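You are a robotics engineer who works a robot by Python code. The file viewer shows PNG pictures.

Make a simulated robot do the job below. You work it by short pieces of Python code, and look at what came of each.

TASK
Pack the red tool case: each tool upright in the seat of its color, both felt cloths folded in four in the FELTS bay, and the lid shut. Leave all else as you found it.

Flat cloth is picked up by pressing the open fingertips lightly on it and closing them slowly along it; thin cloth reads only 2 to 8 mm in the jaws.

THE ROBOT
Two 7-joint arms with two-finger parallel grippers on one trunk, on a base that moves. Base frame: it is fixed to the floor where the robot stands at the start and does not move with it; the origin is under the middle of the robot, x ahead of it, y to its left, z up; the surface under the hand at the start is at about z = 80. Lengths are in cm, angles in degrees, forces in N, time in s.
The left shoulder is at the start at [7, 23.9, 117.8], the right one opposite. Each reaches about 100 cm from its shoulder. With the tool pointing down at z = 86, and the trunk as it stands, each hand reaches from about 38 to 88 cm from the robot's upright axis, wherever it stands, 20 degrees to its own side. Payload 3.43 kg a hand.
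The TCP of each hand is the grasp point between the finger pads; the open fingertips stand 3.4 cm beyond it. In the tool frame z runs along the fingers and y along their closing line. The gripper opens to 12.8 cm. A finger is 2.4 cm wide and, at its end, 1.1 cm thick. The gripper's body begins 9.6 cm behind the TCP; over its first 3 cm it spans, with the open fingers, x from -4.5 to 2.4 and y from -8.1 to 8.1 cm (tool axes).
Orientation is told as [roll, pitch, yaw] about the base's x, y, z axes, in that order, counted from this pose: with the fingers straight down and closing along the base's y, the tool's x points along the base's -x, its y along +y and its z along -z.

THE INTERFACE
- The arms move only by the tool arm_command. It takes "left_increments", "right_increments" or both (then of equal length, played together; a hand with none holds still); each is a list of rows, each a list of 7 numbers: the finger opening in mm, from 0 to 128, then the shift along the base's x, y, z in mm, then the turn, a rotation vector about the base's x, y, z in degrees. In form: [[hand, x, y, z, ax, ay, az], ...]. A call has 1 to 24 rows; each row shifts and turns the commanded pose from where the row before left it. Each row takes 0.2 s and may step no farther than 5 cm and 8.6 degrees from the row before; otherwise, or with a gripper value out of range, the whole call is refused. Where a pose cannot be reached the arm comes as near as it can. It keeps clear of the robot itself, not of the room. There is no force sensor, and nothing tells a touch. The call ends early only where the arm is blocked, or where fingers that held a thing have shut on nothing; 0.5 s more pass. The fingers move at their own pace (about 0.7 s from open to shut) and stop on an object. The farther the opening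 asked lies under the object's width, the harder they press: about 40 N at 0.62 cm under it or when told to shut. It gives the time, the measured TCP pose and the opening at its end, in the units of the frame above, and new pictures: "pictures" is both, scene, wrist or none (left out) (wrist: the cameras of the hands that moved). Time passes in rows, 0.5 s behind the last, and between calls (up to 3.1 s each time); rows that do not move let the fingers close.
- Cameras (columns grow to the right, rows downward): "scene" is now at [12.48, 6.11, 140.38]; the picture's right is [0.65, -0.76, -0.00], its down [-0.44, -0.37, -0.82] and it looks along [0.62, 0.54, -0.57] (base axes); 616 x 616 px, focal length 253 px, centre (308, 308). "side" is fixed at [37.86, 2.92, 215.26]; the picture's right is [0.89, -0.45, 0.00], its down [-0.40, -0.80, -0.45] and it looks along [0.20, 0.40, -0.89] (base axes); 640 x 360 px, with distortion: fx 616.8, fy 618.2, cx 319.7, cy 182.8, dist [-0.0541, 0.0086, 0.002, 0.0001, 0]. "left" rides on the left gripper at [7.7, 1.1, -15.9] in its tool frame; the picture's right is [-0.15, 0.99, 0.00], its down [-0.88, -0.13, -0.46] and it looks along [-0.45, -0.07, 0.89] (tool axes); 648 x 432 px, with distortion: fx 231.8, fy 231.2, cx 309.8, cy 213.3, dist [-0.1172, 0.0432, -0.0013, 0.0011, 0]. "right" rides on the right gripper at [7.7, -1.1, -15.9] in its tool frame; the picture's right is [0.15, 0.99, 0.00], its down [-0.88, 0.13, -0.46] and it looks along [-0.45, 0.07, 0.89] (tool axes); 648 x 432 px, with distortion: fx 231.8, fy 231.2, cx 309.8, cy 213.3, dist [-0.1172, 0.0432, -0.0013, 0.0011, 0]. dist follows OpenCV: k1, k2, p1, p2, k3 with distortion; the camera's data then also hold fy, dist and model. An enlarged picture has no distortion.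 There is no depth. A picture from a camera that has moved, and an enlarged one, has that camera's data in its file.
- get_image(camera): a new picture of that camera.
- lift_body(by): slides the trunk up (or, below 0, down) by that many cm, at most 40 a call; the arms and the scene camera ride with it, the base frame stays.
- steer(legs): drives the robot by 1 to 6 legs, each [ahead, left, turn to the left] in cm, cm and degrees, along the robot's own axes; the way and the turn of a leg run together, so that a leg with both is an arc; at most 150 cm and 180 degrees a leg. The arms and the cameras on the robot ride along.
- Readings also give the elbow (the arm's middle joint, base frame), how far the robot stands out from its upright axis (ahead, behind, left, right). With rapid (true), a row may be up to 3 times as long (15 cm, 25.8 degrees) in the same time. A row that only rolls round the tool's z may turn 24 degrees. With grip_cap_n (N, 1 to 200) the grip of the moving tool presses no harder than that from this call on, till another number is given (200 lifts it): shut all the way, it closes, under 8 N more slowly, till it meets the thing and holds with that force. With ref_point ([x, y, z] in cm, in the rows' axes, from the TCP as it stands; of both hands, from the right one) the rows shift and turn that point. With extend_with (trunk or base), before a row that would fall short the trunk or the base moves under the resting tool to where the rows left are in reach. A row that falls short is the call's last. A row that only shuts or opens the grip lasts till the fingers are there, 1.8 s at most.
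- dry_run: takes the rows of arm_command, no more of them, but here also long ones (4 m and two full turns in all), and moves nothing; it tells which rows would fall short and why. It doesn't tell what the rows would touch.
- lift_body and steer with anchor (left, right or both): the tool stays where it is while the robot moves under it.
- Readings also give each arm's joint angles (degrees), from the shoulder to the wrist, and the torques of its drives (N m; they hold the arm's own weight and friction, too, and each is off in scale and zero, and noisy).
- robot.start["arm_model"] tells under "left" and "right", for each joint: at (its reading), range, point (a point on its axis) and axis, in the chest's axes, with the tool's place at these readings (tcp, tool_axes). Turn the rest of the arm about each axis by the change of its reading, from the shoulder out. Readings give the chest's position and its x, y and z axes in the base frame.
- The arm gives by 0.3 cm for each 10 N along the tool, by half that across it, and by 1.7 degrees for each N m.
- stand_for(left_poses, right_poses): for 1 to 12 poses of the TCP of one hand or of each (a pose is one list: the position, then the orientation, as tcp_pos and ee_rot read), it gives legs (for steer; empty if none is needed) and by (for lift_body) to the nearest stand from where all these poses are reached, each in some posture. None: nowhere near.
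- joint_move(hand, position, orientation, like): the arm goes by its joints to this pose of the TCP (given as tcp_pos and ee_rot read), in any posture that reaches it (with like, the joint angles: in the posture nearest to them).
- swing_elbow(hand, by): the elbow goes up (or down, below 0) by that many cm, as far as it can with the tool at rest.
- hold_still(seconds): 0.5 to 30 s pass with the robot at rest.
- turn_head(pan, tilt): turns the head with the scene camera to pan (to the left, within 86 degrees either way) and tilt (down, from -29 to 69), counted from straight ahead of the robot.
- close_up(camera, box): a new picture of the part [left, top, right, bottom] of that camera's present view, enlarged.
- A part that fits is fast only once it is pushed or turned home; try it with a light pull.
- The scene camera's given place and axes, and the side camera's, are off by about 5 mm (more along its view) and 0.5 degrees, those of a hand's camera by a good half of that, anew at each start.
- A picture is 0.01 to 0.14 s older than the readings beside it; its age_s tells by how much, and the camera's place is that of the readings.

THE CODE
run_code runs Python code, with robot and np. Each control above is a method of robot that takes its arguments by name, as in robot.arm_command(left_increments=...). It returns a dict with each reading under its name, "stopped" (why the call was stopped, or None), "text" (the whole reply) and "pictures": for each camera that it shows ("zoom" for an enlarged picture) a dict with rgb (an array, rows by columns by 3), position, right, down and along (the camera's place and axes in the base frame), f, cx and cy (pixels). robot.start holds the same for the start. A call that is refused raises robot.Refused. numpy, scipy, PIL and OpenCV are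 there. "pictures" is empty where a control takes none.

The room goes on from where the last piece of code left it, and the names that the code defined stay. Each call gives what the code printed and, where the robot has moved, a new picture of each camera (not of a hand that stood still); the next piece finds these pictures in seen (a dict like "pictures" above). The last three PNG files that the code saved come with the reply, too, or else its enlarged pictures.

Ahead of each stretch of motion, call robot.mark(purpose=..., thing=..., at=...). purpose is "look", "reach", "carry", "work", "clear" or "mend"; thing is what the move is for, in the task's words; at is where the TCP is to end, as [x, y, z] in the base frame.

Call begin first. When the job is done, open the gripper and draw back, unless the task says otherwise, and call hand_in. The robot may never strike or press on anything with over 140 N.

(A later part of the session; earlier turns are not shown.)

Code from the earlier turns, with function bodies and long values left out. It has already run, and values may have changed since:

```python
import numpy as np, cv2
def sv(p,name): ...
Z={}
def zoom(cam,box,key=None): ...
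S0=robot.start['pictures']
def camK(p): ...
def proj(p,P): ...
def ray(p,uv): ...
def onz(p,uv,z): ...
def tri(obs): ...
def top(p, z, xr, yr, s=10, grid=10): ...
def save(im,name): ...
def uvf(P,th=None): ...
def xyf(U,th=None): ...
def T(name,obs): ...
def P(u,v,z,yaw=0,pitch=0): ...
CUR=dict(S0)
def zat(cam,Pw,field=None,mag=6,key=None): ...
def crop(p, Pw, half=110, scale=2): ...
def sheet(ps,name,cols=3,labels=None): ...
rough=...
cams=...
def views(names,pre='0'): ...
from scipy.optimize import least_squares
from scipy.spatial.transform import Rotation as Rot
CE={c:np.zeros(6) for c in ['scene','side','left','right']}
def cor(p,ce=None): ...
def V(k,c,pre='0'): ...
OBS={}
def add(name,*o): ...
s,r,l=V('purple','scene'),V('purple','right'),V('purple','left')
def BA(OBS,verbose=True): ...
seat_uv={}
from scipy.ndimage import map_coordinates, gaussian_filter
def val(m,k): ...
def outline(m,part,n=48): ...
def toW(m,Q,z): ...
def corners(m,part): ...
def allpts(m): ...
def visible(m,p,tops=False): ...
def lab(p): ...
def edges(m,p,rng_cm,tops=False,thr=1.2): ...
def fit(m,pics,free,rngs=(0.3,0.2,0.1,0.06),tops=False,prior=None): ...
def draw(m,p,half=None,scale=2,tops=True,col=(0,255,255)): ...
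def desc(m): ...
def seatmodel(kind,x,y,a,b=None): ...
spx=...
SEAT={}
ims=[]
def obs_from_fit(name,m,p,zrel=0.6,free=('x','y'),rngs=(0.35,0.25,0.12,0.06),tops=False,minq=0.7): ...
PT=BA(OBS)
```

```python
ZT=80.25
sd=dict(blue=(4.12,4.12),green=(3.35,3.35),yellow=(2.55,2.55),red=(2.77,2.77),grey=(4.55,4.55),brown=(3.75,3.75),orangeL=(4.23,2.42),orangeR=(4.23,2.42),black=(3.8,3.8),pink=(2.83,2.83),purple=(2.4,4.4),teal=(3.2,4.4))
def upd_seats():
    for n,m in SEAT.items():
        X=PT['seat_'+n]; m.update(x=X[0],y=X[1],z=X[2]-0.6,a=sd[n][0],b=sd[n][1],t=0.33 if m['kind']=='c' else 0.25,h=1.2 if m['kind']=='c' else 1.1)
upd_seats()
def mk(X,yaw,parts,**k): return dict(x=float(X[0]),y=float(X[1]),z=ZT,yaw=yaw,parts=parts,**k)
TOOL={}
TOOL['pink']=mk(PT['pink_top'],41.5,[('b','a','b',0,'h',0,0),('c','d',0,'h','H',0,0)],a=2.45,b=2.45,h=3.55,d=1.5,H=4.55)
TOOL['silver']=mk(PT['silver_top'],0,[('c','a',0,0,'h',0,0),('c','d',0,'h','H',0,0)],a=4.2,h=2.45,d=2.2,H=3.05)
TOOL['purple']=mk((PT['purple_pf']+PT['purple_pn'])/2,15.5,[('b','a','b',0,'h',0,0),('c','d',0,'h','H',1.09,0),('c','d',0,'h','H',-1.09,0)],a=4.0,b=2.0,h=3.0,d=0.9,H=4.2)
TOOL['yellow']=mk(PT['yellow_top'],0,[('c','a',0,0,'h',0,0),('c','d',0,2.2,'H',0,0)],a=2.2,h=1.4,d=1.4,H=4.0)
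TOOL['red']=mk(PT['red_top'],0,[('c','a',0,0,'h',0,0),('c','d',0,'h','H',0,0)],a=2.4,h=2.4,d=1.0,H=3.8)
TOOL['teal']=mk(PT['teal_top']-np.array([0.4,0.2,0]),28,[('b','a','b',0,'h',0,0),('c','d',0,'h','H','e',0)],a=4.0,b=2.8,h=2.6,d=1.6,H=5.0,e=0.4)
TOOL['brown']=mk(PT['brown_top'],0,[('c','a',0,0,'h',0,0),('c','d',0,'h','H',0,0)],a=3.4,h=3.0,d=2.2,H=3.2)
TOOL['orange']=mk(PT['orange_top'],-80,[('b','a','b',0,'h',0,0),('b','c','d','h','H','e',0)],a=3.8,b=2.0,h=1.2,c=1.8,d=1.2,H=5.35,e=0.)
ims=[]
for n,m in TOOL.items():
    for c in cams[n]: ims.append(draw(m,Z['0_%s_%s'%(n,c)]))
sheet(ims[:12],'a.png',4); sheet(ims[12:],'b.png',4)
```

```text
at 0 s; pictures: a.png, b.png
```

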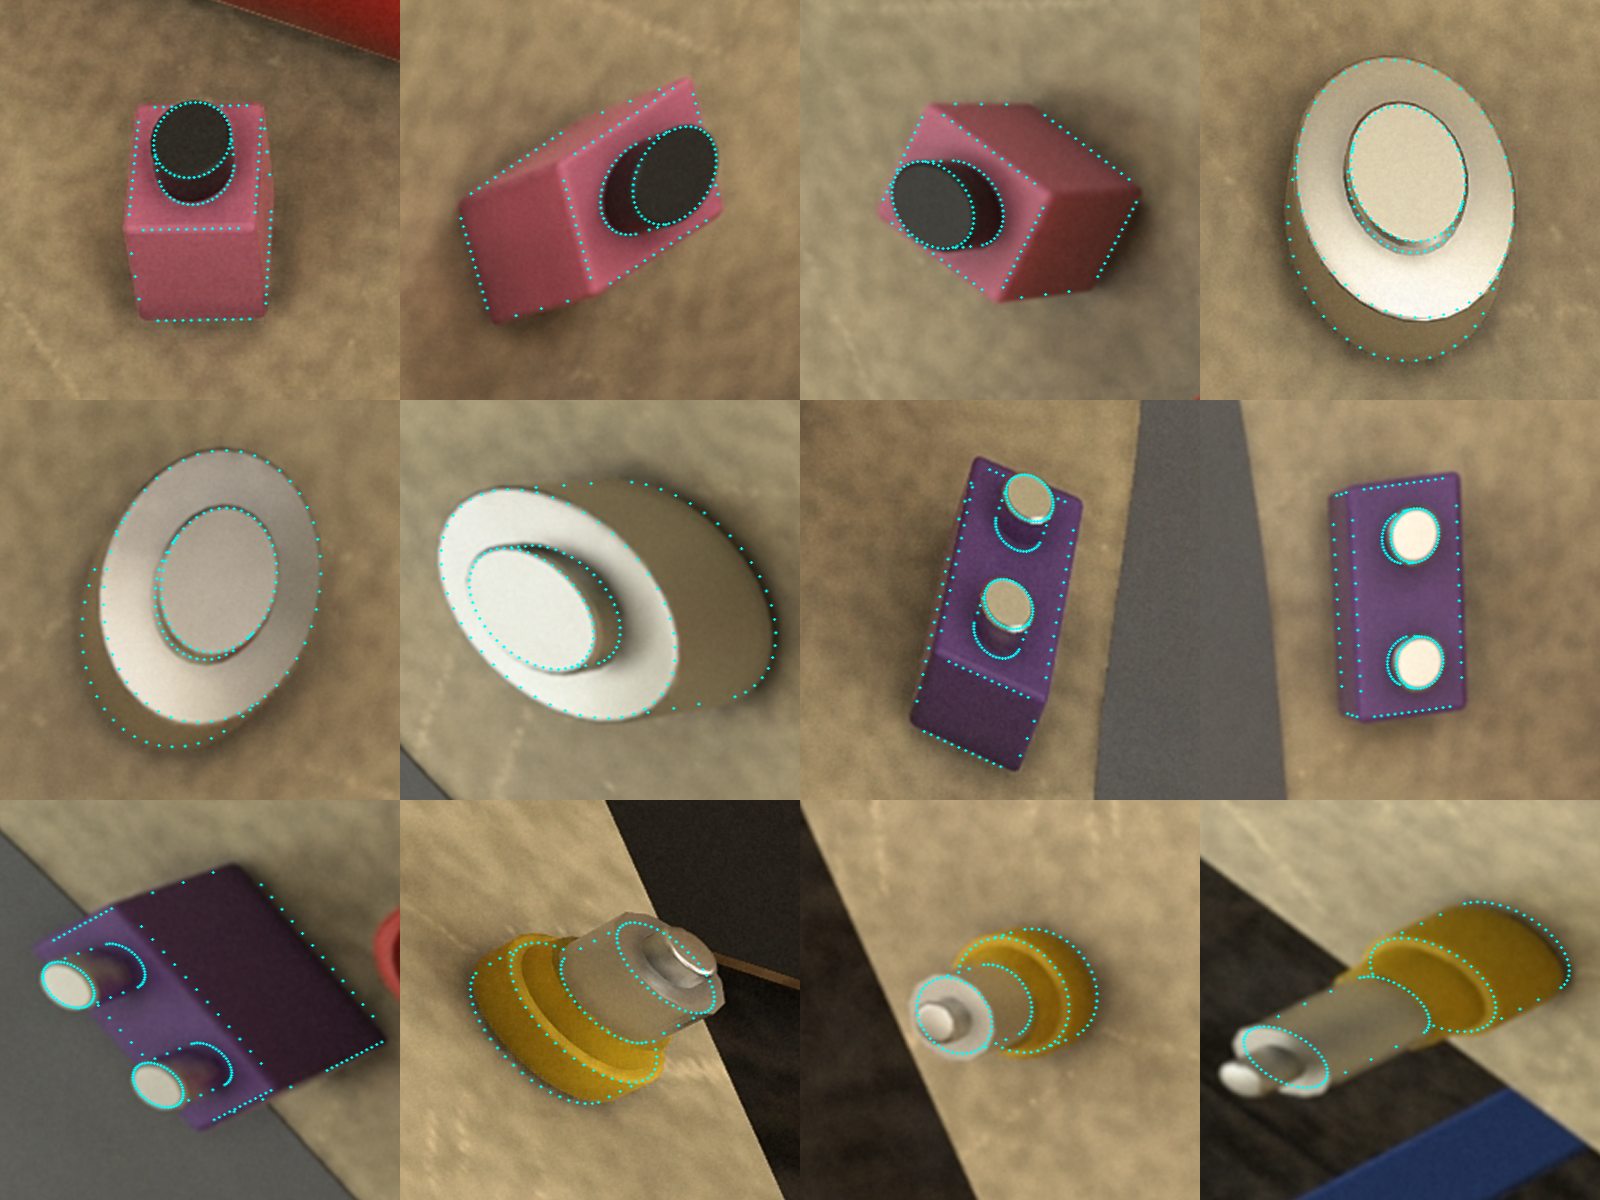

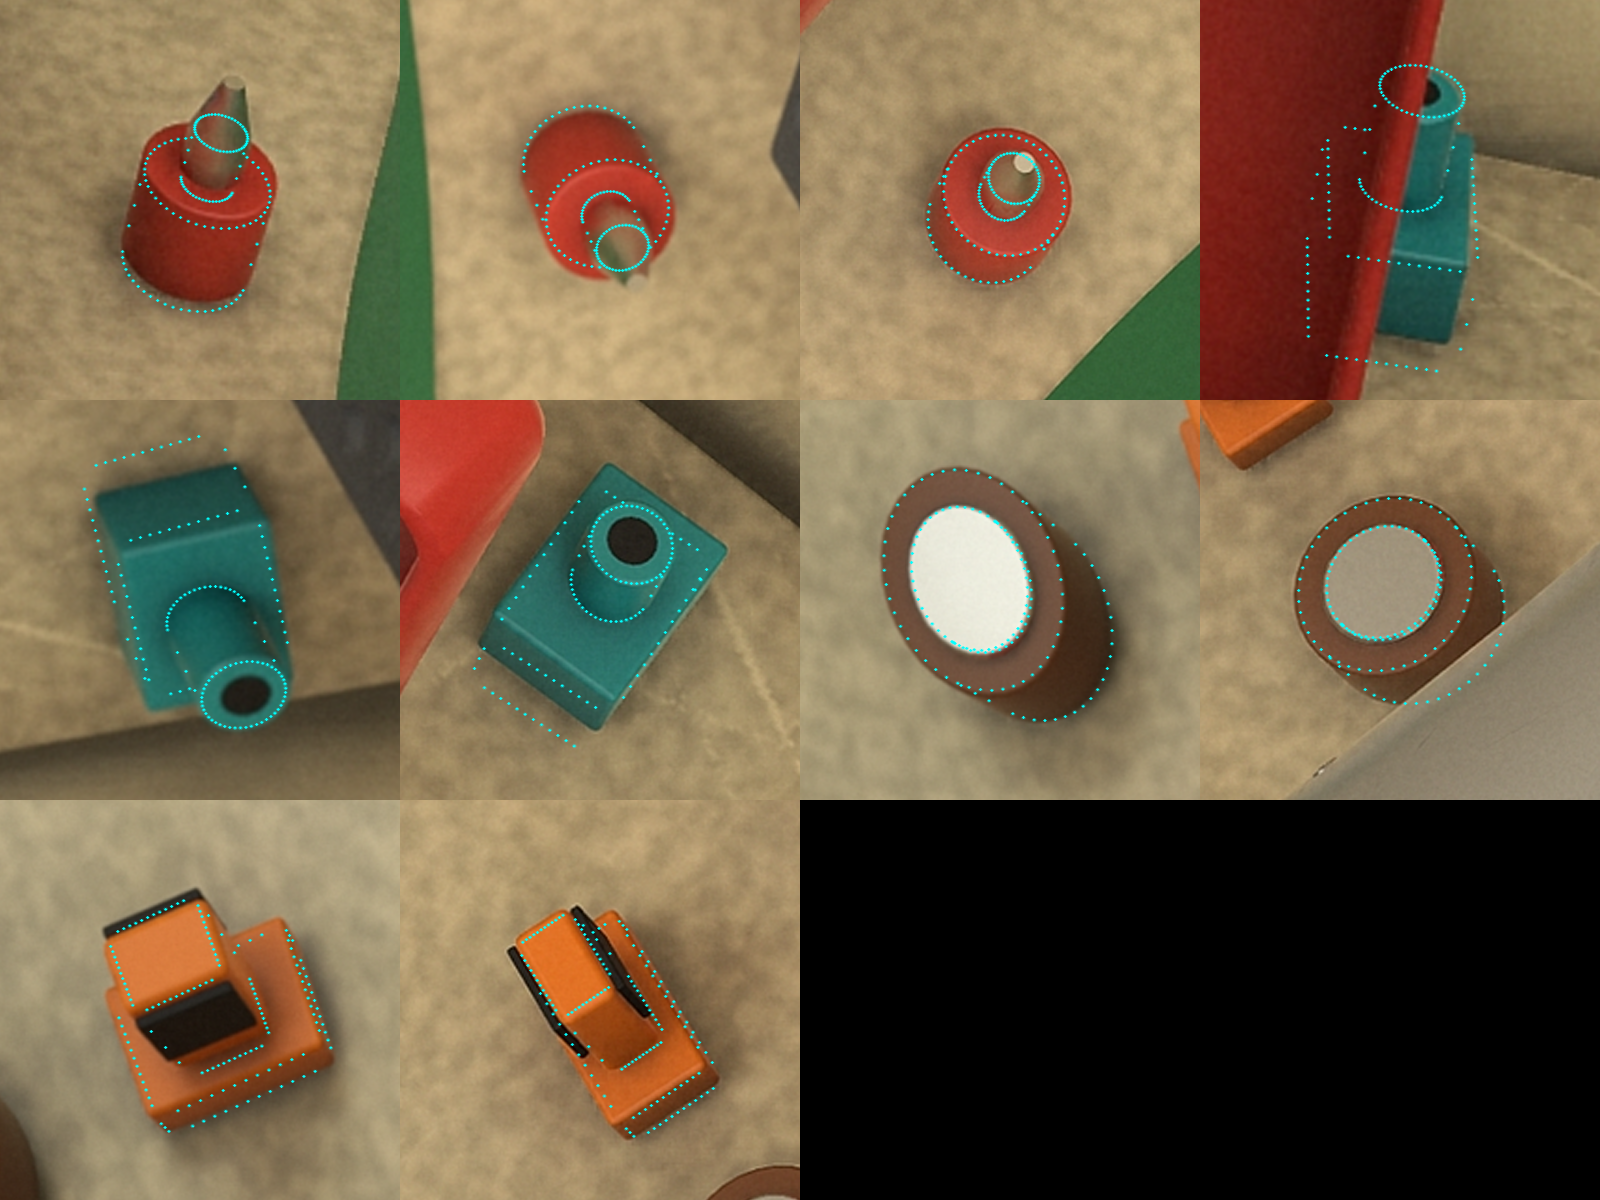

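```python
TOOL['teal'].update(x=PT['teal_top'][0],y=PT['teal_top'][1],e=0,yaw=29,z=80.4,h=2.4,H=4.85)
TOOL['red'].update(z=80.4,h=2.5); TOOL['orange'].update(a=4.0,b=2.2,c=2.0)
TOOL['orange']['parts']=[('b','a','b',0,'h',0,0),('b','c','d','h','H',0,0)]
ims=[]
for n,m in TOOL.items():
    pics=[Z['0_%s_%s'%(n,c)] for c in cams[n] if not(n=='teal' and c=='scene')]
    fr=['x','y','z','a','h']+(['b','yaw'] if 'b' in m else [])
    m=fit(m,pics,fr,(0.25,0.15),tops=True)
    m=fit(m,pics,fr+['d','H']+(['c'] if 'c' in m else []),(0.15,0.1,0.06),tops=True,prior=dict(d=.1,H=.1)); TOOL[n]=m; print(n,desc(m))
    for c in cams[n][-2:]: ims.append(draw(m,Z['0_%s_%s'%(n,c)]))
sheet(ims,'a.png',4)
```

```text
pink xyz 31.02 31.40 80.34 uv 40.37 17.84 yaw 41.3 a=2.54 b=2.56 h=3.50 d=1.49 H=4.50 q(262, 0.008, 0.94)
silver xyz 31.87 11.97 80.28 uv 34.04 -0.55 yaw 0.0 a=4.24 h=2.40 d=2.20 H=3.01 q(287, 0.012, 0.83)
purple xyz 43.29 10.91 80.44 uv 44.28 -5.72 yaw 15.4 a=4.16 b=2.21 h=2.98 d=0.87 H=4.07 q(324, 0.007, 0.96)
yellow xyz 55.88 -20.55 80.32 uv 44.46 -39.60 yaw 0.0 a=2.38 h=1.43 d=1.51 H=4.01 q(224, 0.011, 0.83)
red xyz 70.20 21.37 80.65 uv 73.15 -5.84 yaw 0.0 a=2.57 h=2.36 d=0.99 H=3.77 q(215, 0.008, 0.9)
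teal xyz 80.53 30.17 80.72 uv 85.99 -1.45 yaw 24.4 a=4.13 b=2.97 h=2.05 d=1.73 H=4.42 e=0.00 q(182, 0.008, 0.87)
brown xyz 20.87 45.51 80.49 uv 36.10 34.69 yaw 0.0 a=3.54 h=2.85 d=2.27 H=2.88 q(219, 0.009, 0.86)
orange xyz 19.51 51.93 80.35 uv 37.19 41.17 yaw -81.3 a=4.05 b=2.05 h=1.11 c=2.06 d=1.19 H=5.34 e=0.00 q(117, 0.003, 0.95)
at 0 s; pictures: a.png
```

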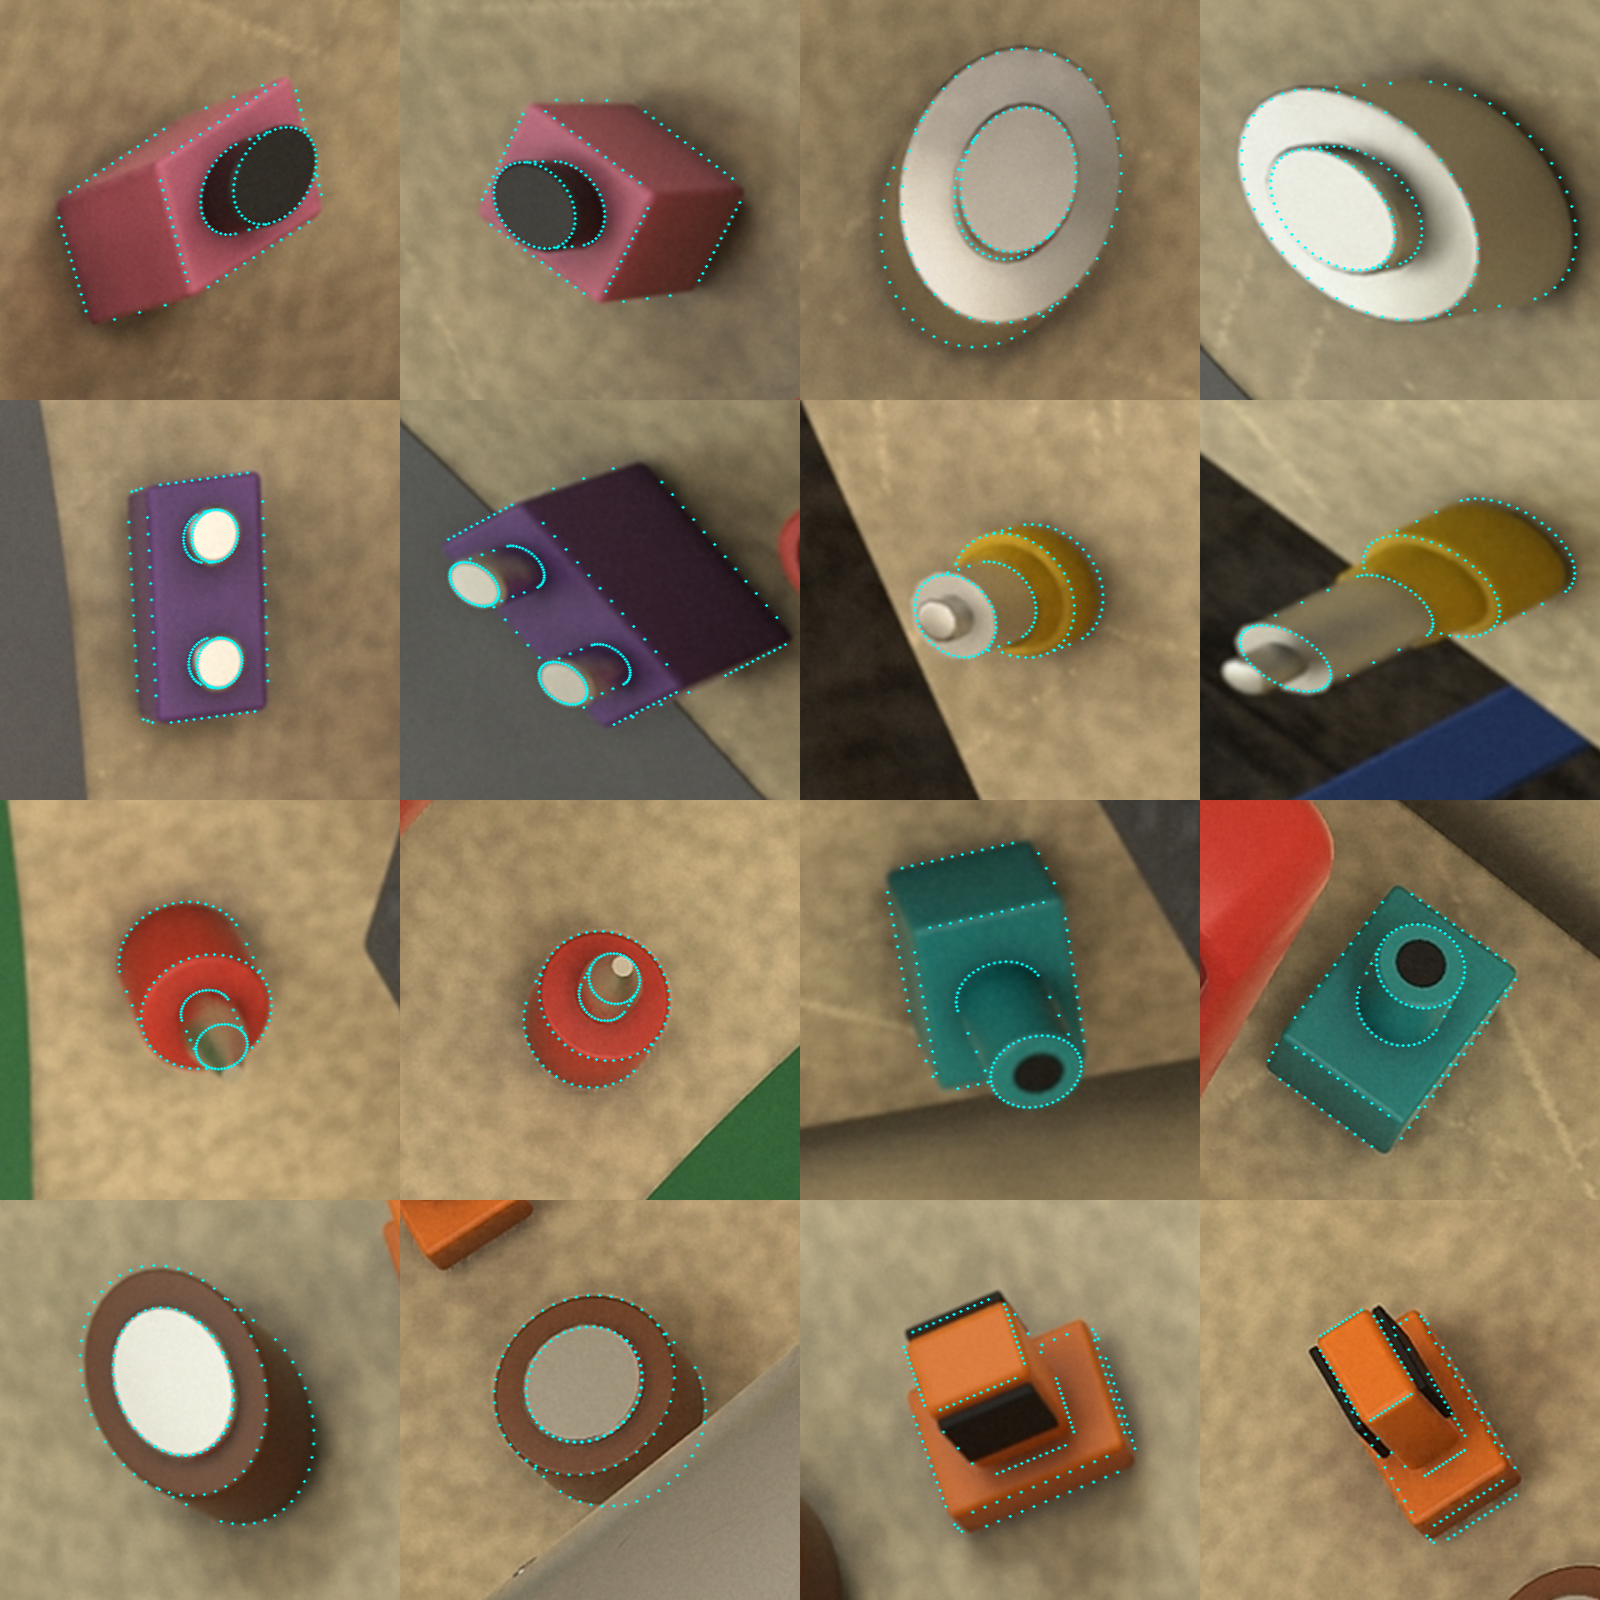

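```python
AM=robot.start['arm_model']
R0=np.diag([-1.,1,-1])
def eul2R(e): return Rot.from_euler('xyz',e,degrees=True).as_matrix()@R0
def R2eul(R): return Rot.from_matrix(R@R0.T).as_euler('xyz',degrees=True)
def fk(h,q):
    A=AM[h]; R=np.eye(3); t=np.zeros(3); pts=[]
    for i in range(7):
        p=np.array(A['point'][i]); ax=np.array(A['axis'][i]); ax=ax/np.linalg.norm(ax)
        pts.append(R@p+t)
        Ri=Rot.from_rotvec(ax*np.radians(q[i]-A['at'][i])).as_matrix()
        t=R@(p-Ri@p)+t; R=R@Ri
    return R@np.array(A['tcp'])+t, R@np.array(A['tool_axes']).T, np.array(pts)
def ik(h,p,R,q0,w=0.02):
    lo,hi=np.array(AM[h]['range']).T
    def res(q):
        a,b,_=fk(h,q); return np.concatenate([a-p,Rot.from_matrix(b@R.T).as_rotvec()*30,w*(q-q0)*0.1])
    so=least_squares(res,np.clip(q0,lo+3,hi-3),bounds=(lo+2,hi-2))
    a,b,pts=fk(h,so.x); return so.x,np.linalg.norm(so.fun[:6]),pts
def Rt(yaw=0,lean=0,roll=0):
    # yaw in the table frame; lean>0: fingers point forward (away from the camera side)
    return (Rot.from_euler('z',yaw,degrees=True)*Rot.from_euler('y',-lean,degrees=True)*Rot.from_euler('x',roll,degrees=True)).as_matrix()@R0
def test(h,L,u0,v0,zc,q0):
    for name,(u,v,z,yaw,lean) in L.items():
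        q,e,pts=ik(h,np.array([u-u0-0.5,v-v0,z-zc]),Rt(yaw,lean),np.array(q0,float))
        print(h,name,'err %.2f'%e,q.round(0),'elbow',(pts[3]+[u0,v0,zc]).round(0))
LL=dict(orange=(37.2,41.2,86,77,0),orange2=(37.2,41.2,86,-13,0),brown=(36.1,34.7,85.3,0,0),pink=(40.4,17.8,85.3,20,0),sOL=(57.7,25.2,87,0,0),sPink=(57.7,4,86,0,0),sBrown=(50.3,11,86,0,0),sBlue=(65,25,86,0,0),hid=(86,45,85,0,15),hid2=(86,15,85,0,15),handle=(76,24,114,0,20),shut=(41,24,88,0,40))
RR=dict(silver=(34,-.5,85.3,30,0),purple=(44.3,-5.7,85.3,-6,0),yellow=(44.5,-39.6,86,0,0),red=(73,-6,85.3,50,20),teal=(86,-1.5,85,3,15),sGrey=(50.3,25.2,86,45,0),sPurple=(50.3,18.2,86,90,0),sYellow=(65,11,87,0,0),sTeal=(50.3,4,86,90,15))
for zc in (126,):
    test('left',LL,6,0,zc,[50,45,-40,90,60,60,0]); test('right',RR,6,0,zc,[70,45,-40,90,-60,80,-60])
print(fk('left',[0,0,0,0,0,0,0])[2],fk('left',[0,0,0,0,0,0,0])[:2]); print(fk('right',[0,0,0,0,0,0,0])[:2])
```

```text
left orange err 2.76 [-58. 145. -22. 138. 162.  22.  53.] elbow [ 43.  49. 142.]
left orange2 err 0.00 [ 32.  85. -65. 139.  61. -72.  44.] elbow [ 17.  66. 121.]
left brown err 1.25 [ 38.  76. -72. 142.  58. -80.  67.] elbow [ 22.  65. 116.]
left pink err 19.64 [  67.   52. -145.  142.  162.   63.  -30.] elbow [ 37.  56. 113.]
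left sOL err 0.00 [ 71.  50. -90. 115.  73. -82.  66.] elbow [ 41.  54. 116.]
left sPink err 0.00 [  81.   21. -105.  106.   77.  -75.   88.] elbow [ 53.  36. 119.]
left sBrown err 0.00 [  74.   33. -100.  123.   69.  -82.   93.] elbow [ 49.  44. 115.]
left sBlue err 0.00 [ 73.  44. -92. 100.  76. -79.  58.] elbow [ 44.  51. 117.]
left hid err 0.00 [ 67.  37. -71.  49.  71. -67.  10.] elbow [ 46.  47. 113.]
left hid2 err 0.00 [ 71.  18. -81.  59.  63. -72.  43.] elbow [ 52.  34. 113.]
left handle err 0.00 [ 97.  42. -85.  97.  80. -88.  55.] elbow [ 46.  50. 131.]
left shut err 8.48 [ 31.  56. -95. 142. 162.  87. -86.] elbow [ 26.  58. 103.]
right silver err 0.00 [  61.   12. -100.  136. -121.   99.  -86.] elbow [ 50. -30. 105.]
right purple err 0.00 [  60.   25.  -89.  128. -118.   97.  -73.] elbow [ 47. -39. 106.]
right yellow err 0.00 [  44.   76.  -69.  131. -114.   79. -125.] elbow [ 23. -65. 117.]
right red err 0.00 [  69.   27.  -87.   90. -114.   64. -165.] elbow [ 50. -41. 112.]
right teal err 0.00 [  75.    3.  -91.   47. -111.   68. -135.] elbow [ 54. -23. 115.]
right sGrey err 0.00 [  73.  -17.  -98.   78. -105.   83. -128.] elbow [ 51.  -8. 114.]
right sPurple err 0.00 [  75.   -8. -100.   91. -105.   83. -169.] elbow [ 53. -15. 115.]
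right sYellow err 0.00 [  74.    0.  -91.   76. -106.   86. -103.] elbow [ 54. -21. 114.]
right sTeal err 0.00 [  74.   20. -101.  116. -113.   68. -170.] elbow [ 52. -35. 114.]
[[  6.51  16.19   0.08]
 [  6.51  23.81   0.09]
 [  6.57  23.82 -12.76]
 [  9.96  23.86 -42.73]
 [  6.75  23.87 -53.52]
 [  6.85  23.91 -76.41]
 [  6.87  23.91 -81.91]] (array([   6.95,   23.93, -100.01]), array([[-1.,  0.,  0.],
       [ 0.,  1.,  0.],
       [-0.,  0., -1.]]))
(array([   6.95,  -23.95, -100.07]), array([[-1., -0.,  0.],
       [-0.,  1.,  0.],
       [-0.,  0., -1.]]))
at 0 s; pictures: none, as the robot has not moved
```

```python
ST=dict(robot.start); HIST=[]
def upd(r):
    global ST
    for k,v in r.items():
        if k not in('pictures',): ST[k]=v
    for c,p in (r.get('pictures') or {}).items():
        if c!='zoom': p['cam']=c; CUR[c]=p
    HIST.append({k:v for k,v in r.items() if k!='pictures'})
    if r.get('stopped'): print('STOPPED',r['stopped'])
    return r
def img(c):
    r=robot.get_image(camera=c); p=r['pictures'][c]; p['cam']=c; CUR[c]=p; return p
robot.mark(purpose='reach',thing='orange tool',at=[19.5,51.9,96])
r=upd(robot.lift_body(by=8)); 
r=upd(robot.steer(legs=[[5.7,1.5,21.6]])); 
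r=upd(robot.turn_head(pan=12,tilt=52)); print(r['text'])
```

```text
t: 4.7
left_tcp_pos: [21.99, 74.11, 127.08]
left_ee_rot: [-0.1, 0.1, 21.4]
left_gripper_width: 12.81
left_joint angles: [115.0, 0.3, 77.2, 97.2, 63.4, 98.3, 77.5]
left_joint torques: [18.1, -5.12, -10.64, -2.49, 0.02, -0.05, -0.03]
left_elbow: [37.5, 44.7, 144.6]
right_tcp_pos: [52.09, 25.48, 128.0]
right_ee_rot: [-0.1, 0.1, 21.5]
right_gripper_width: 12.81
right_joint angles: [119.1, 10.6, -88.3, 91.1, -61.2, 96.1, -97.6]
right_joint torques: [29.99, 3.65, 9.68, -3.77, -0.19, -0.07, -0.08]
right_elbow: [56.9, -7.9, 146.7]
trunk travel left (down, up): [-73.9, 20.1]
robot x, y, heading: [5.39, 2.57, 21.6]
stands out: [57.0, 30.0, 69.0, 35.0]
chest position: [5.66, 2.84, 125.82]
chest axes: [[0.9305, 0.3662, -0.0042], [-0.3662, 0.9305, -0.0011], [0.0035, 0.0025, 1.0]]
head pan, tilt: [12.1, 52.0]
at 5 s; pictures: scene, right, left, side
```

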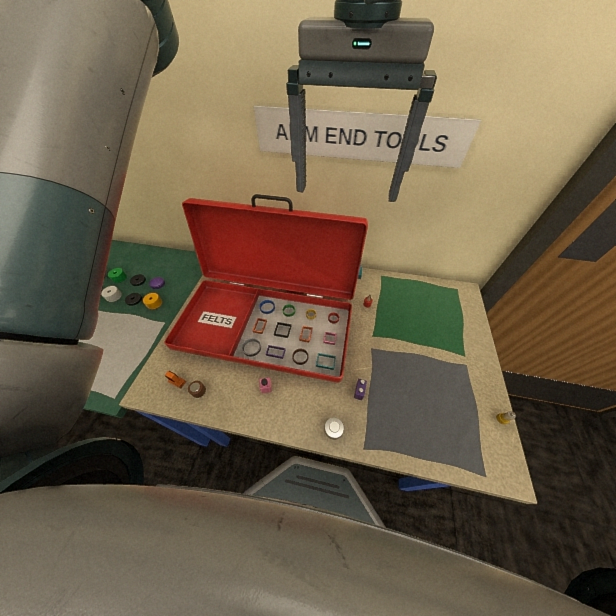

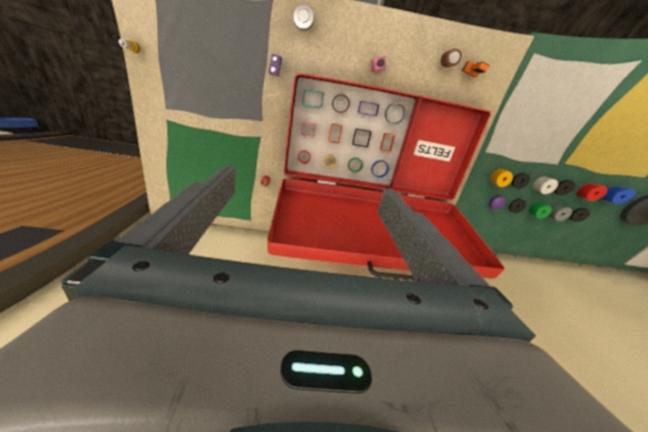

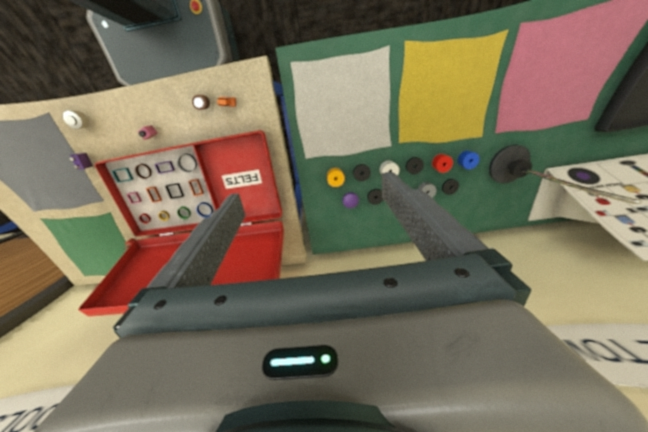

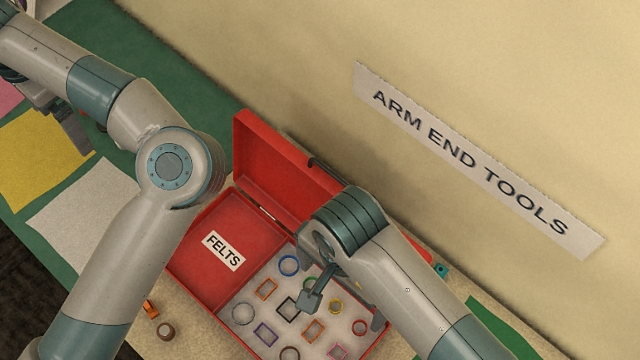

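```python
def mc(m,dz=1): return np.array([m['x'],m['y'],m['z']+dz])
ims=[]
vis1=dict(scene=list(SEAT),right=list(SEAT),left=[n for n in SEAT if n!='blue'],side=['blue','orangeL','grey','purple','orangeR','pink','red'])
for c,ns in vis1.items():
    for n in ns:
        p=zat(c,mc(SEAT[n]),key='1_seat_%s_%s'%(n,c))
        mm=obs_from_fit('seat_'+n,SEAT[n],p,rngs=(0.5,0.35,0.25,0.12,0.06))
        print(c,n,(uvf(mc(mm))-uvf(mc(SEAT[n])))[:2],mm['q'])
        if n in('teal','grey','red'): ims.append(draw(SEAT[n],p,tops=False))
sheet(ims,'a.png',4)
```

```text
scene blue [-0.03 -0.01] (54, 0.012, 0.89)
scene green [-0.01  0.01] (70, 0.004, 0.97)
scene yellow [ 0.01 -0.  ] (63, 0.005, 1.0)
scene red [0.02 0.01] (66, 0.006, 0.98)
scene orangeL [-0.03 -0.01] (82, 0.018, 0.95)
scene black [-0.04 -0.01] (91, 0.008, 0.99)
scene orangeR [ 0.01 -0.  ] (82, 0.005, 0.96)
scene pink [ 0.03 -0.02] (62, 0.008, 1.0)
scene grey [-0.03 -0.03] (75, 0.008, 0.89)
scene purple [-0.03 -0.03] (73, 0.007, 0.96)
scene brown [-0.01 -0.  ] (82, 0.004, 0.9)
scene teal [ 0.02 -0.03] (68, 0.008, 1.0)
numpy/_core/fromnumeric.py:3860: RuntimeWarning: Mean of empty slice.
  return _methods._mean(a, axis=axis, dtype=dtype,
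numpy/_core/_methods.py:144: RuntimeWarning: invalid value encountered in scalar divide
  ret = ret.dtype.type(ret / rcount)
right blue [0. 0.] (0, nan, nan)
right green [0. 0.] (0, nan, nan)
right yellow [0. 0.] (0, nan, nan)
right red [0. 0.] (0, nan, nan)
right orangeL [0. 0.] (0, nan, nan)
right black [0. 0.] (0, nan, nan)
right orangeR [0. 0.] (0, nan, nan)
right pink [0. 0.] (0, nan, nan)
right grey [0. 0.] (0, nan, nan)
right purple [0. 0.] (0, nan, nan)
right brown [0. 0.] (0, nan, nan)
right teal [0. 0.] (0, nan, nan)
left green [0.01 0.02] (29, 0.002, 0.97)
left yellow [ 0.01 -0.  ] (26, 0.002, 1.0)
left red [0.01 0.02] (34, 0.004, 1.0)
left orangeL [ 0.03 -0.03] (66, 0.006, 0.94)
left black [-0.02 -0.  ] (67, 0.007, 0.97)
left orangeR [ 0.04 -0.08] (73, 0.009, 0.95)
left pink [-0.   -0.12] (67, 0.01, 0.93)
left grey [0.18 0.04] (19, 0.018, 0.74)
left purple [ 0.02 -0.08] (91, 0.004, 1.0)
left brown [ 0.01 -0.05] (70, 0.006, 0.99)
left teal [-0.   -0.11] (76, 0.006, 1.0)
side blue [0.02 0.03] (52, 0.017, 0.83)
side orangeL [0.01 0.07] (60, 0.011, 0.88)
side grey [0.02 0.06] (86, 0.011, 0.99)
side purple [0.   0.06] (76, 0.008, 0.99)
side orangeR [0.   0.02] (64, 0.013, 0.97)
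side pink [-0.03  0.05] (44, 0.012, 0.98)
side red [-0.01  0.01] (61, 0.005, 1.0)
at 5 s; pictures: a.png
```

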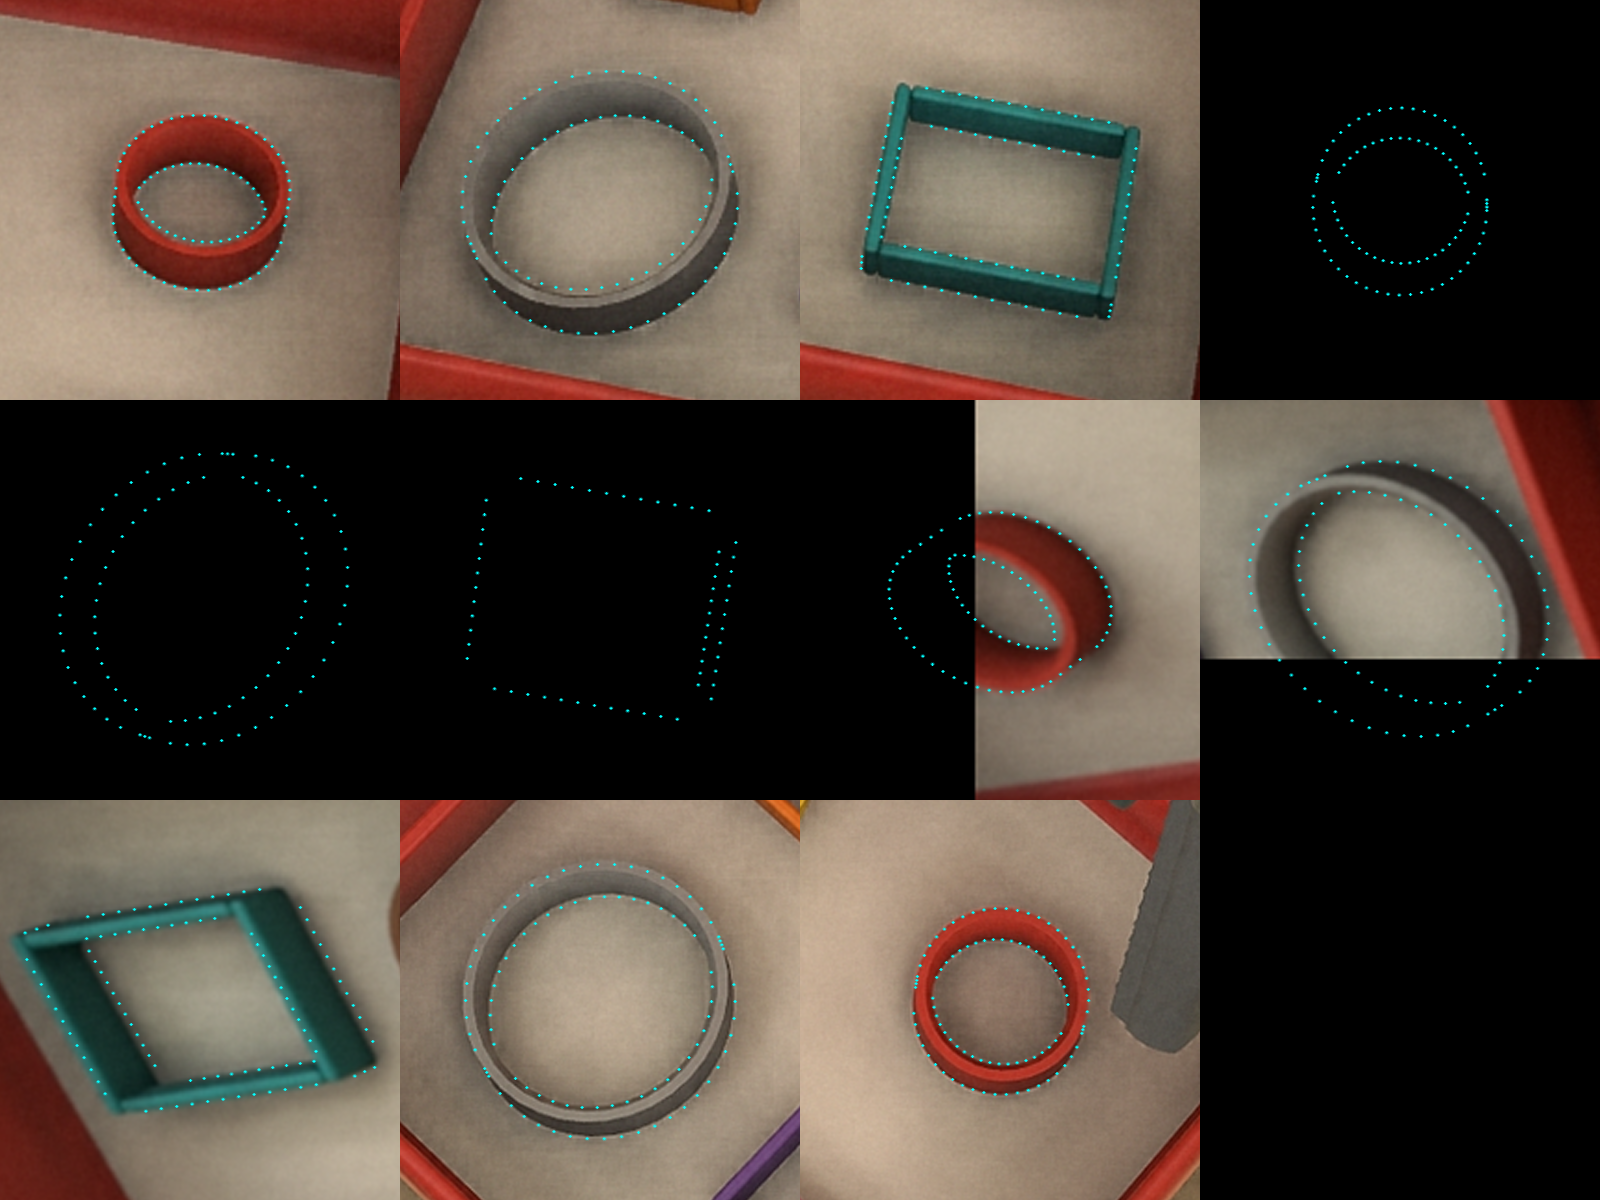

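```python
import warnings; warnings.filterwarnings('ignore')
def refresh(cs=('scene','left','right','side')):
    for c in cs: img(c)
refresh()
for n in SEAT:
    OBS['seat_'+n]=[o for o in OBS['seat_'+n] if not any(o[0] is Z.get('1_seat_%s_%s'%(n,c)) for c in('left','right'))]
for c in('right','left'):
    for n in vis1[c]:
        p=zat(c,mc(SEAT[n]),key='1_seat_%s_%s'%(n,c))
        mm=obs_from_fit('seat_'+n,SEAT[n],p,rngs=(0.35,0.25,0.12,0.06))
        print(c,n,(uvf(mc(mm))-uvf(mc(SEAT[n])))[:2],mm['q'])
TV={n:[Z['0_%s_%s'%(n,c)] for c in cams[n] if not(n=='teal' and c=='scene')] for n in TOOL}
for n,cs in dict(pink=['scene','right','left'],silver=['scene','right','left'],purple=['scene','right','left'],yellow=['scene','right'],red=['scene','right'],brown=['scene','right','left','side'],orange=['scene','right','left']).items():
    for c in cs: TV[n].append(zat(c,mc(TOOL[n],2),key='1_%s_%s'%(n,c)))
ims=[draw(TOOL[n],p) for n in('orange','brown','yellow','silver') for p in TV[n][-3:]]
sheet(ims,'a.png',3)
```

```text
right blue [0.07 0.05] (55, 0.01, 0.85)
right green [0.08 0.06] (55, 0.005, 0.96)
right yellow [0.07 0.03] (48, 0.007, 1.0)
right red [0.09 0.01] (55, 0.005, 0.96)
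right orangeL [0.07 0.05] (64, 0.006, 1.0)
right black [0.04 0.03] (95, 0.008, 0.98)
right orangeR [0.08 0.  ] (57, 0.007, 0.95)
right pink [ 0.04 -0.01] (51, 0.008, 0.96)
right grey [0.01 0.02] (66, 0.006, 0.98)
right purple [0.02 0.02] (66, 0.005, 1.0)
right brown [0.04 0.03] (67, 0.007, 1.0)
right teal [0.01 0.01] (34, 0.008, 0.94)
left green [-0.    0.03] (64, 0.004, 1.0)
left yellow [-0.  0.] (63, 0.006, 1.0)
left red [0.   0.05] (52, 0.008, 0.98)
left orangeL [ 0.03 -0.03] (75, 0.01, 0.81)
left black [-0.01 -0.01] (56, 0.01, 0.98)
left orangeR [ 0.04 -0.08] (67, 0.007, 0.96)
left pink [ 0.01 -0.12] (71, 0.009, 0.93)
left grey [-0.02 -0.08] (47, 0.008, 0.81)
left purple [ 0.01 -0.07] (89, 0.004, 1.0)
left brown [-0.01 -0.05] (60, 0.005, 1.0)
left teal [ 0.   -0.11] (81, 0.005, 1.0)
at 5 s; pictures: a.png
```

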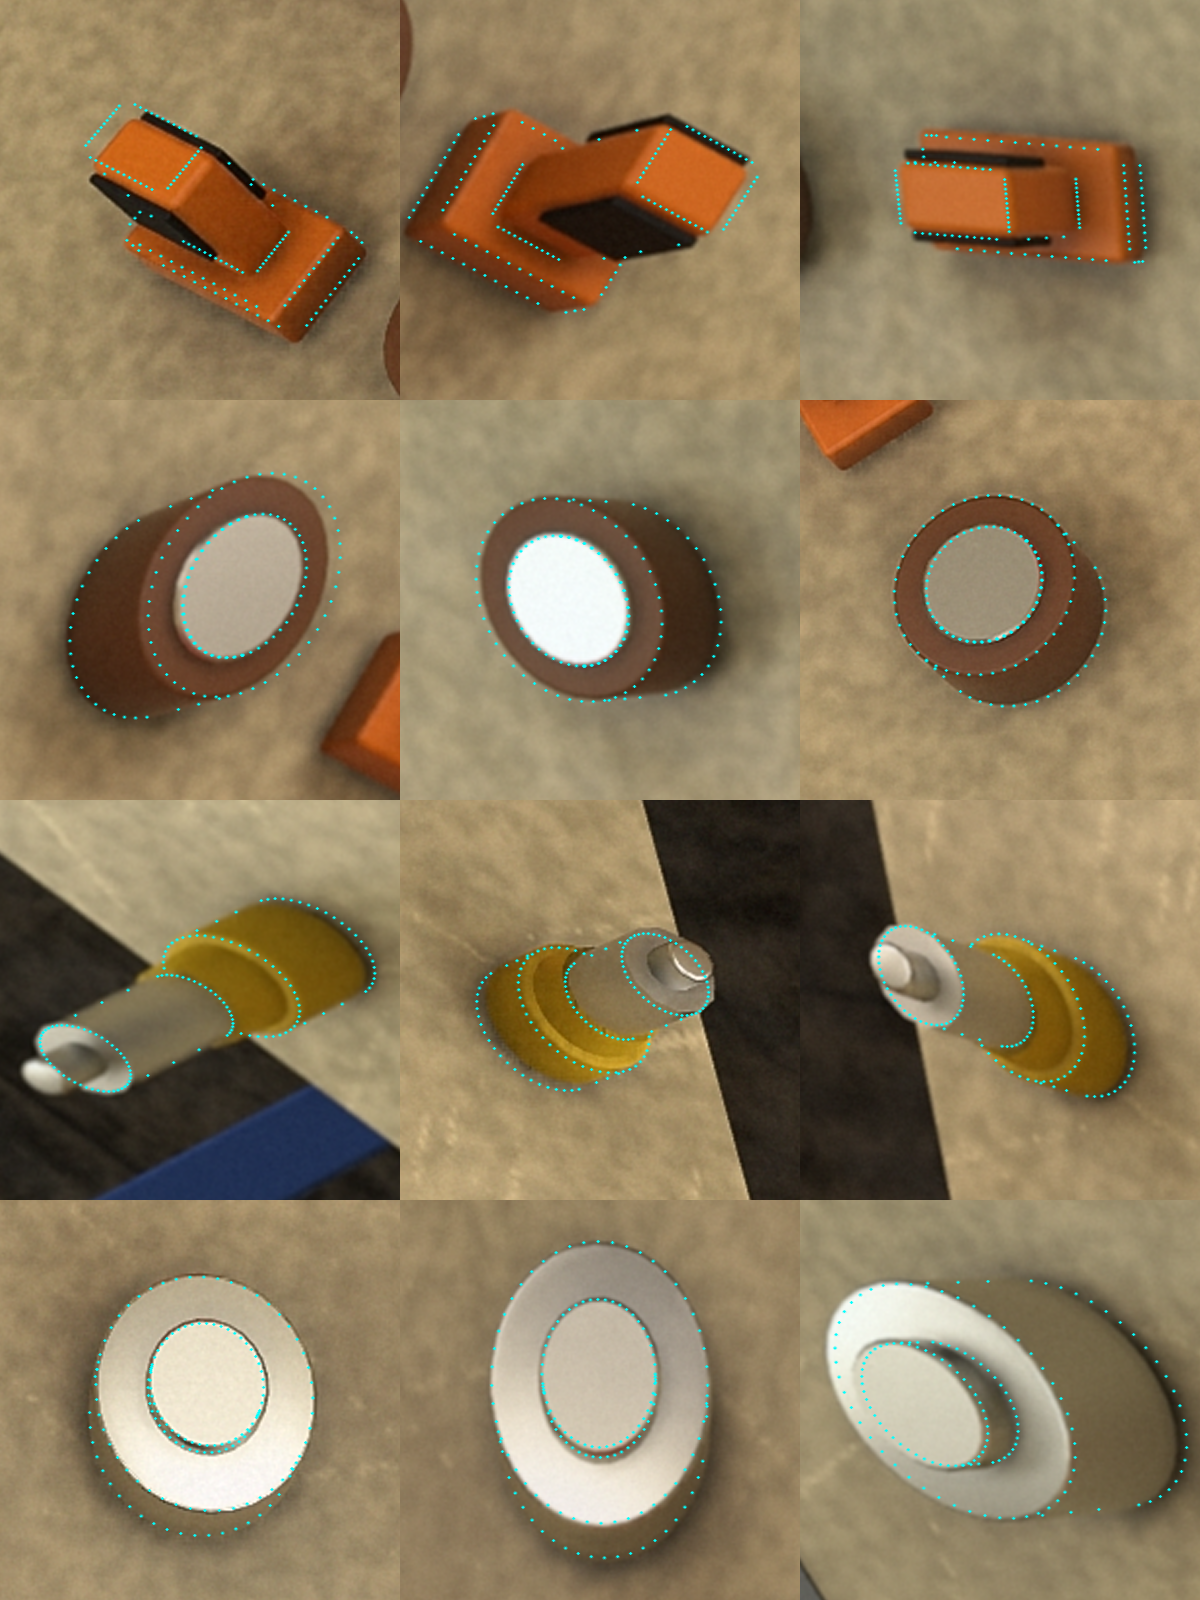

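```python
def BA(OBS,verbose=False):
    names=[n for n in OBS if len(OBS[n])>1]; cams_=list(CE)
    X0=np.array([tri([(cor(p),uv) for p,uv in OBS[n]])[0] for n in names])
    pr=np.concatenate([[.5]*6 if c in('scene','side') else [.3]*6 for c in cams_])
    I=[];Cc=[];Rs=[];Cs=[];Vs=[];G=[];poses={}
    for i,n in enumerate(names):
        for p,uv in OBS[n]:
            K,d,R,C=camK(p); _,v=ray(p,uv); I.append(i);Cc.append(cams_.index(p['cam']));Rs.append(R);Cs.append(C);Vs.append(R@v)
            G.append(poses.setdefault((p['cam'],)+tuple(np.round(C,1)),len(poses)))
    I,Cc,Rs,Cs,Vs,G=map(np.array,(I,Cc,Rs,Cs,Vs,G)); ng=len(poses); nX=3*len(names)
    gs=np.array([[0.04]*3+[0.05]*3 if k[0] in('left','right') else [0.015]*6 for k in poses])
    grp=[[i for i,n in enumerate(names) if n.startswith(s)] for s in('seat_','tool_')]
    def res(x):
        e=x[:24].reshape(4,6); X=x[24:24+nX].reshape(-1,3); g=x[24+nX:].reshape(-1,6)
        E=e[Cc]+g[G]
        Y=Rot.from_rotvec(-np.radians(E[:,:3])).apply(np.einsum('nij,nj->ni',Rs,X[I]-Cs)-E[:,3:]); d=np.linalg.norm(Y,axis=1,keepdims=True)
        return np.concatenate([((Y-Vs*d)/(0.012+0.0002*d)).ravel(),x[:24]/pr,(g/gs).ravel()]+[(X[k,2]-X[k,2].mean())/0.04 for k in grp if k])
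    so=least_squares(res,np.concatenate([np.concatenate([CE[c] for c in cams_]),X0.ravel(),np.zeros(6*ng)]),loss='soft_l1',max_nfev=40)
    for j,c in enumerate(cams_): CE[c]=so.x[6*j:6*j+6]
    PT=dict(zip(names,so.x[24:24+nX].reshape(-1,3)))
    if verbose:
        for n in names:
            if n[:5] in('seat_','tool_'): print(n,uvf(PT[n]),tri([(cor(p),uv) for p,uv in OBS[n]])[1])
    sdv=np.sqrt(np.diag(np.linalg.inv(so.jac.T@so.jac)))[:24].reshape(4,6)
    for j,c in enumerate(cams_): print(c,CE[c],'+-',sdv[j])
    return PT
for it in range(2):
    for n,m in TOOL.items():
        fr=['x','y','z','a','h']+(['b','yaw'] if 'b' in m else [])
        m=fit(m,TV[n],fr+['d','H']+(['c'] if 'c' in m else []),(0.25,0.15,0.1,0.06),tops=True,prior=dict(d=.1,H=.1)); TOOL[n]=m
        OBS.pop('tool_'+n,None)
        for p in TV[n]: obs_from_fit('tool_'+n,m,p,zrel=2,rngs=(0.2,0.12,0.06),tops=True,minq=0.6)
        if it: print(n,desc(m))
    PT=BA(OBS,it==1); upd_seats()
```

```text
scene [-0.27 -0.03  0.3  -0.    0.    1.16] +- [0.08 0.09 0.08 0.15 0.12 0.13]
side [-0.12 -0.29 -0.05 -0.23 -0.07 -0.49] +- [0.18 0.17 0.12 0.41 0.41 0.37]
left [-0.06 -0.1  -0.05 -0.23 -0.13 -0.44] +- [0.1  0.08 0.1  0.21 0.17 0.14]
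right [ 0.14  0.11 -0.17  0.07  0.17  0.45] +- [0.09 0.08 0.1  0.16 0.17 0.12]
pink xyz 30.95 31.47 80.35 uv 40.33 17.94 yaw 41.5 a=2.57 b=2.56 h=3.44 d=1.53 H=4.45 q(513, 0.013, 0.92)
silver xyz 31.84 12.03 80.30 uv 34.04 -0.48 yaw 0.0 a=4.25 h=2.33 d=2.21 H=2.96 q(574, 0.01, 0.86)
purple xyz 43.27 10.99 80.37 uv 44.28 -5.63 yaw 15.5 a=4.16 b=2.17 h=3.00 d=0.88 H=4.06 q(728, 0.008, 0.92)
yellow xyz 55.91 -20.45 80.38 uv 44.52 -39.52 yaw 0.0 a=2.32 h=1.39 d=1.58 H=3.91 q(374, 0.013, 0.9)
red xyz 70.25 21.53 80.39 uv 73.25 -5.71 yaw 0.0 a=2.57 h=2.37 d=1.13 H=3.56 q(411, 0.008, 0.9)
teal xyz 80.66 30.46 80.28 uv 86.21 -1.22 yaw 24.6 a=4.15 b=2.97 h=2.04 d=1.77 H=4.44 e=0.00 q(188, 0.006, 0.92)
brown xyz 20.72 45.54 80.31 uv 35.97 34.78 yaw 0.0 a=3.55 h=2.74 d=2.27 H=2.88 q(589, 0.012, 0.85)
orange xyz 19.34 51.98 80.38 uv 37.05 41.28 yaw -81.2 a=3.96 b=2.19 h=1.13 c=2.15 d=1.20 H=4.89 e=0.00 q(371, 0.008, 0.93)
seat_blue [65.04 25.38 81.39] [0.01, 0.01, 0.02, 0.01, 0.01, 0.0]
seat_green [65.05 18.3  81.37] [0.01, 0.02, 0.01, 0.02, 0.01]
seat_yellow [65.05 11.22 81.39] [0.01, 0.01, 0.01, 0.01, 0.01, 0.0]
seat_red [65.05  4.12 81.38] [0.02, 0.01, 0.01, 0.01, 0.01, 0.02, 0.0]
seat_orangeL [57.67 25.38 81.42] [0.01, 0.01, 0.01, 0.01, 0.03, 0.02, 0.02]
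seat_black [57.67 18.29 81.43] [0.02, 0.01, 0.03, 0.01, 0.01, 0.01]
seat_orangeR [57.68 11.21 81.42] [0.02, 0.02, 0.03, 0.03, 0.01, 0.01, 0.02, 0.03]
seat_pink [57.68  4.12 81.4 ] [0.01, 0.03, 0.03, 0.06, 0.01, 0.03, 0.02, 0.04]
seat_grey [50.28 25.38 81.36] [0.02, 0.01, 0.05, 0.01, 0.0, 0.02, 0.03]
seat_purple [50.28 18.3  81.42] [0.02, 0.01, 0.04, 0.02, 0.01, 0.02, 0.02]
seat_brown [50.28 11.2  81.39] [0.02, 0.01, 0.03, 0.0, 0.0, 0.02]
seat_teal [50.28  4.13 81.42] [0.02, 0.01, 0.05, 0.02, 0.03, 0.03]
tool_pink [40.32 17.96 82.29] [0.02, 0.01, 0.02, 0.0, 0.01, 0.02]
tool_silver [34.02 -0.47 82.25] [0.02, 0.01, 0.02, 0.01, 0.01, 0.04]
tool_purple [44.28 -5.63 82.29] [0.01, 0.01, 0.02, 0.01, 0.01, 0.01]
tool_yellow [ 44.51 -39.57  82.29] [0.01, 0.02, 0.02, 0.01, 0.03]
tool_red [73.28 -5.72 82.31] [0.01, 0.0, 0.0, 0.01, 0.01]
tool_teal [86.2  -1.23 82.29] [0.01, 0.01]
tool_brown [35.96 34.8  82.28] [0.02, 0.02, 0.02, 0.01, 0.02, 0.01]
tool_orange [37.04 41.31 82.32] [0.01, 0.01, 0.01, 0.0, 0.01]
scene [-0.27 -0.02  0.32 -0.02  0.03  1.14] +- [0.08 0.09 0.08 0.15 0.12 0.13]
side [-0.1  -0.28 -0.05 -0.25 -0.02 -0.54] +- [0.18 0.17 0.11 0.42 0.41 0.37]
left [-0.07 -0.05 -0.03 -0.25 -0.14 -0.47] +- [0.09 0.08 0.1  0.22 0.17 0.14]
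right [ 0.15  0.11 -0.17  0.06  0.17  0.46] +- [0.09 0.08 0.1  0.16 0.17 0.12]
at 5 s; pictures: none, as the robot has not moved
```

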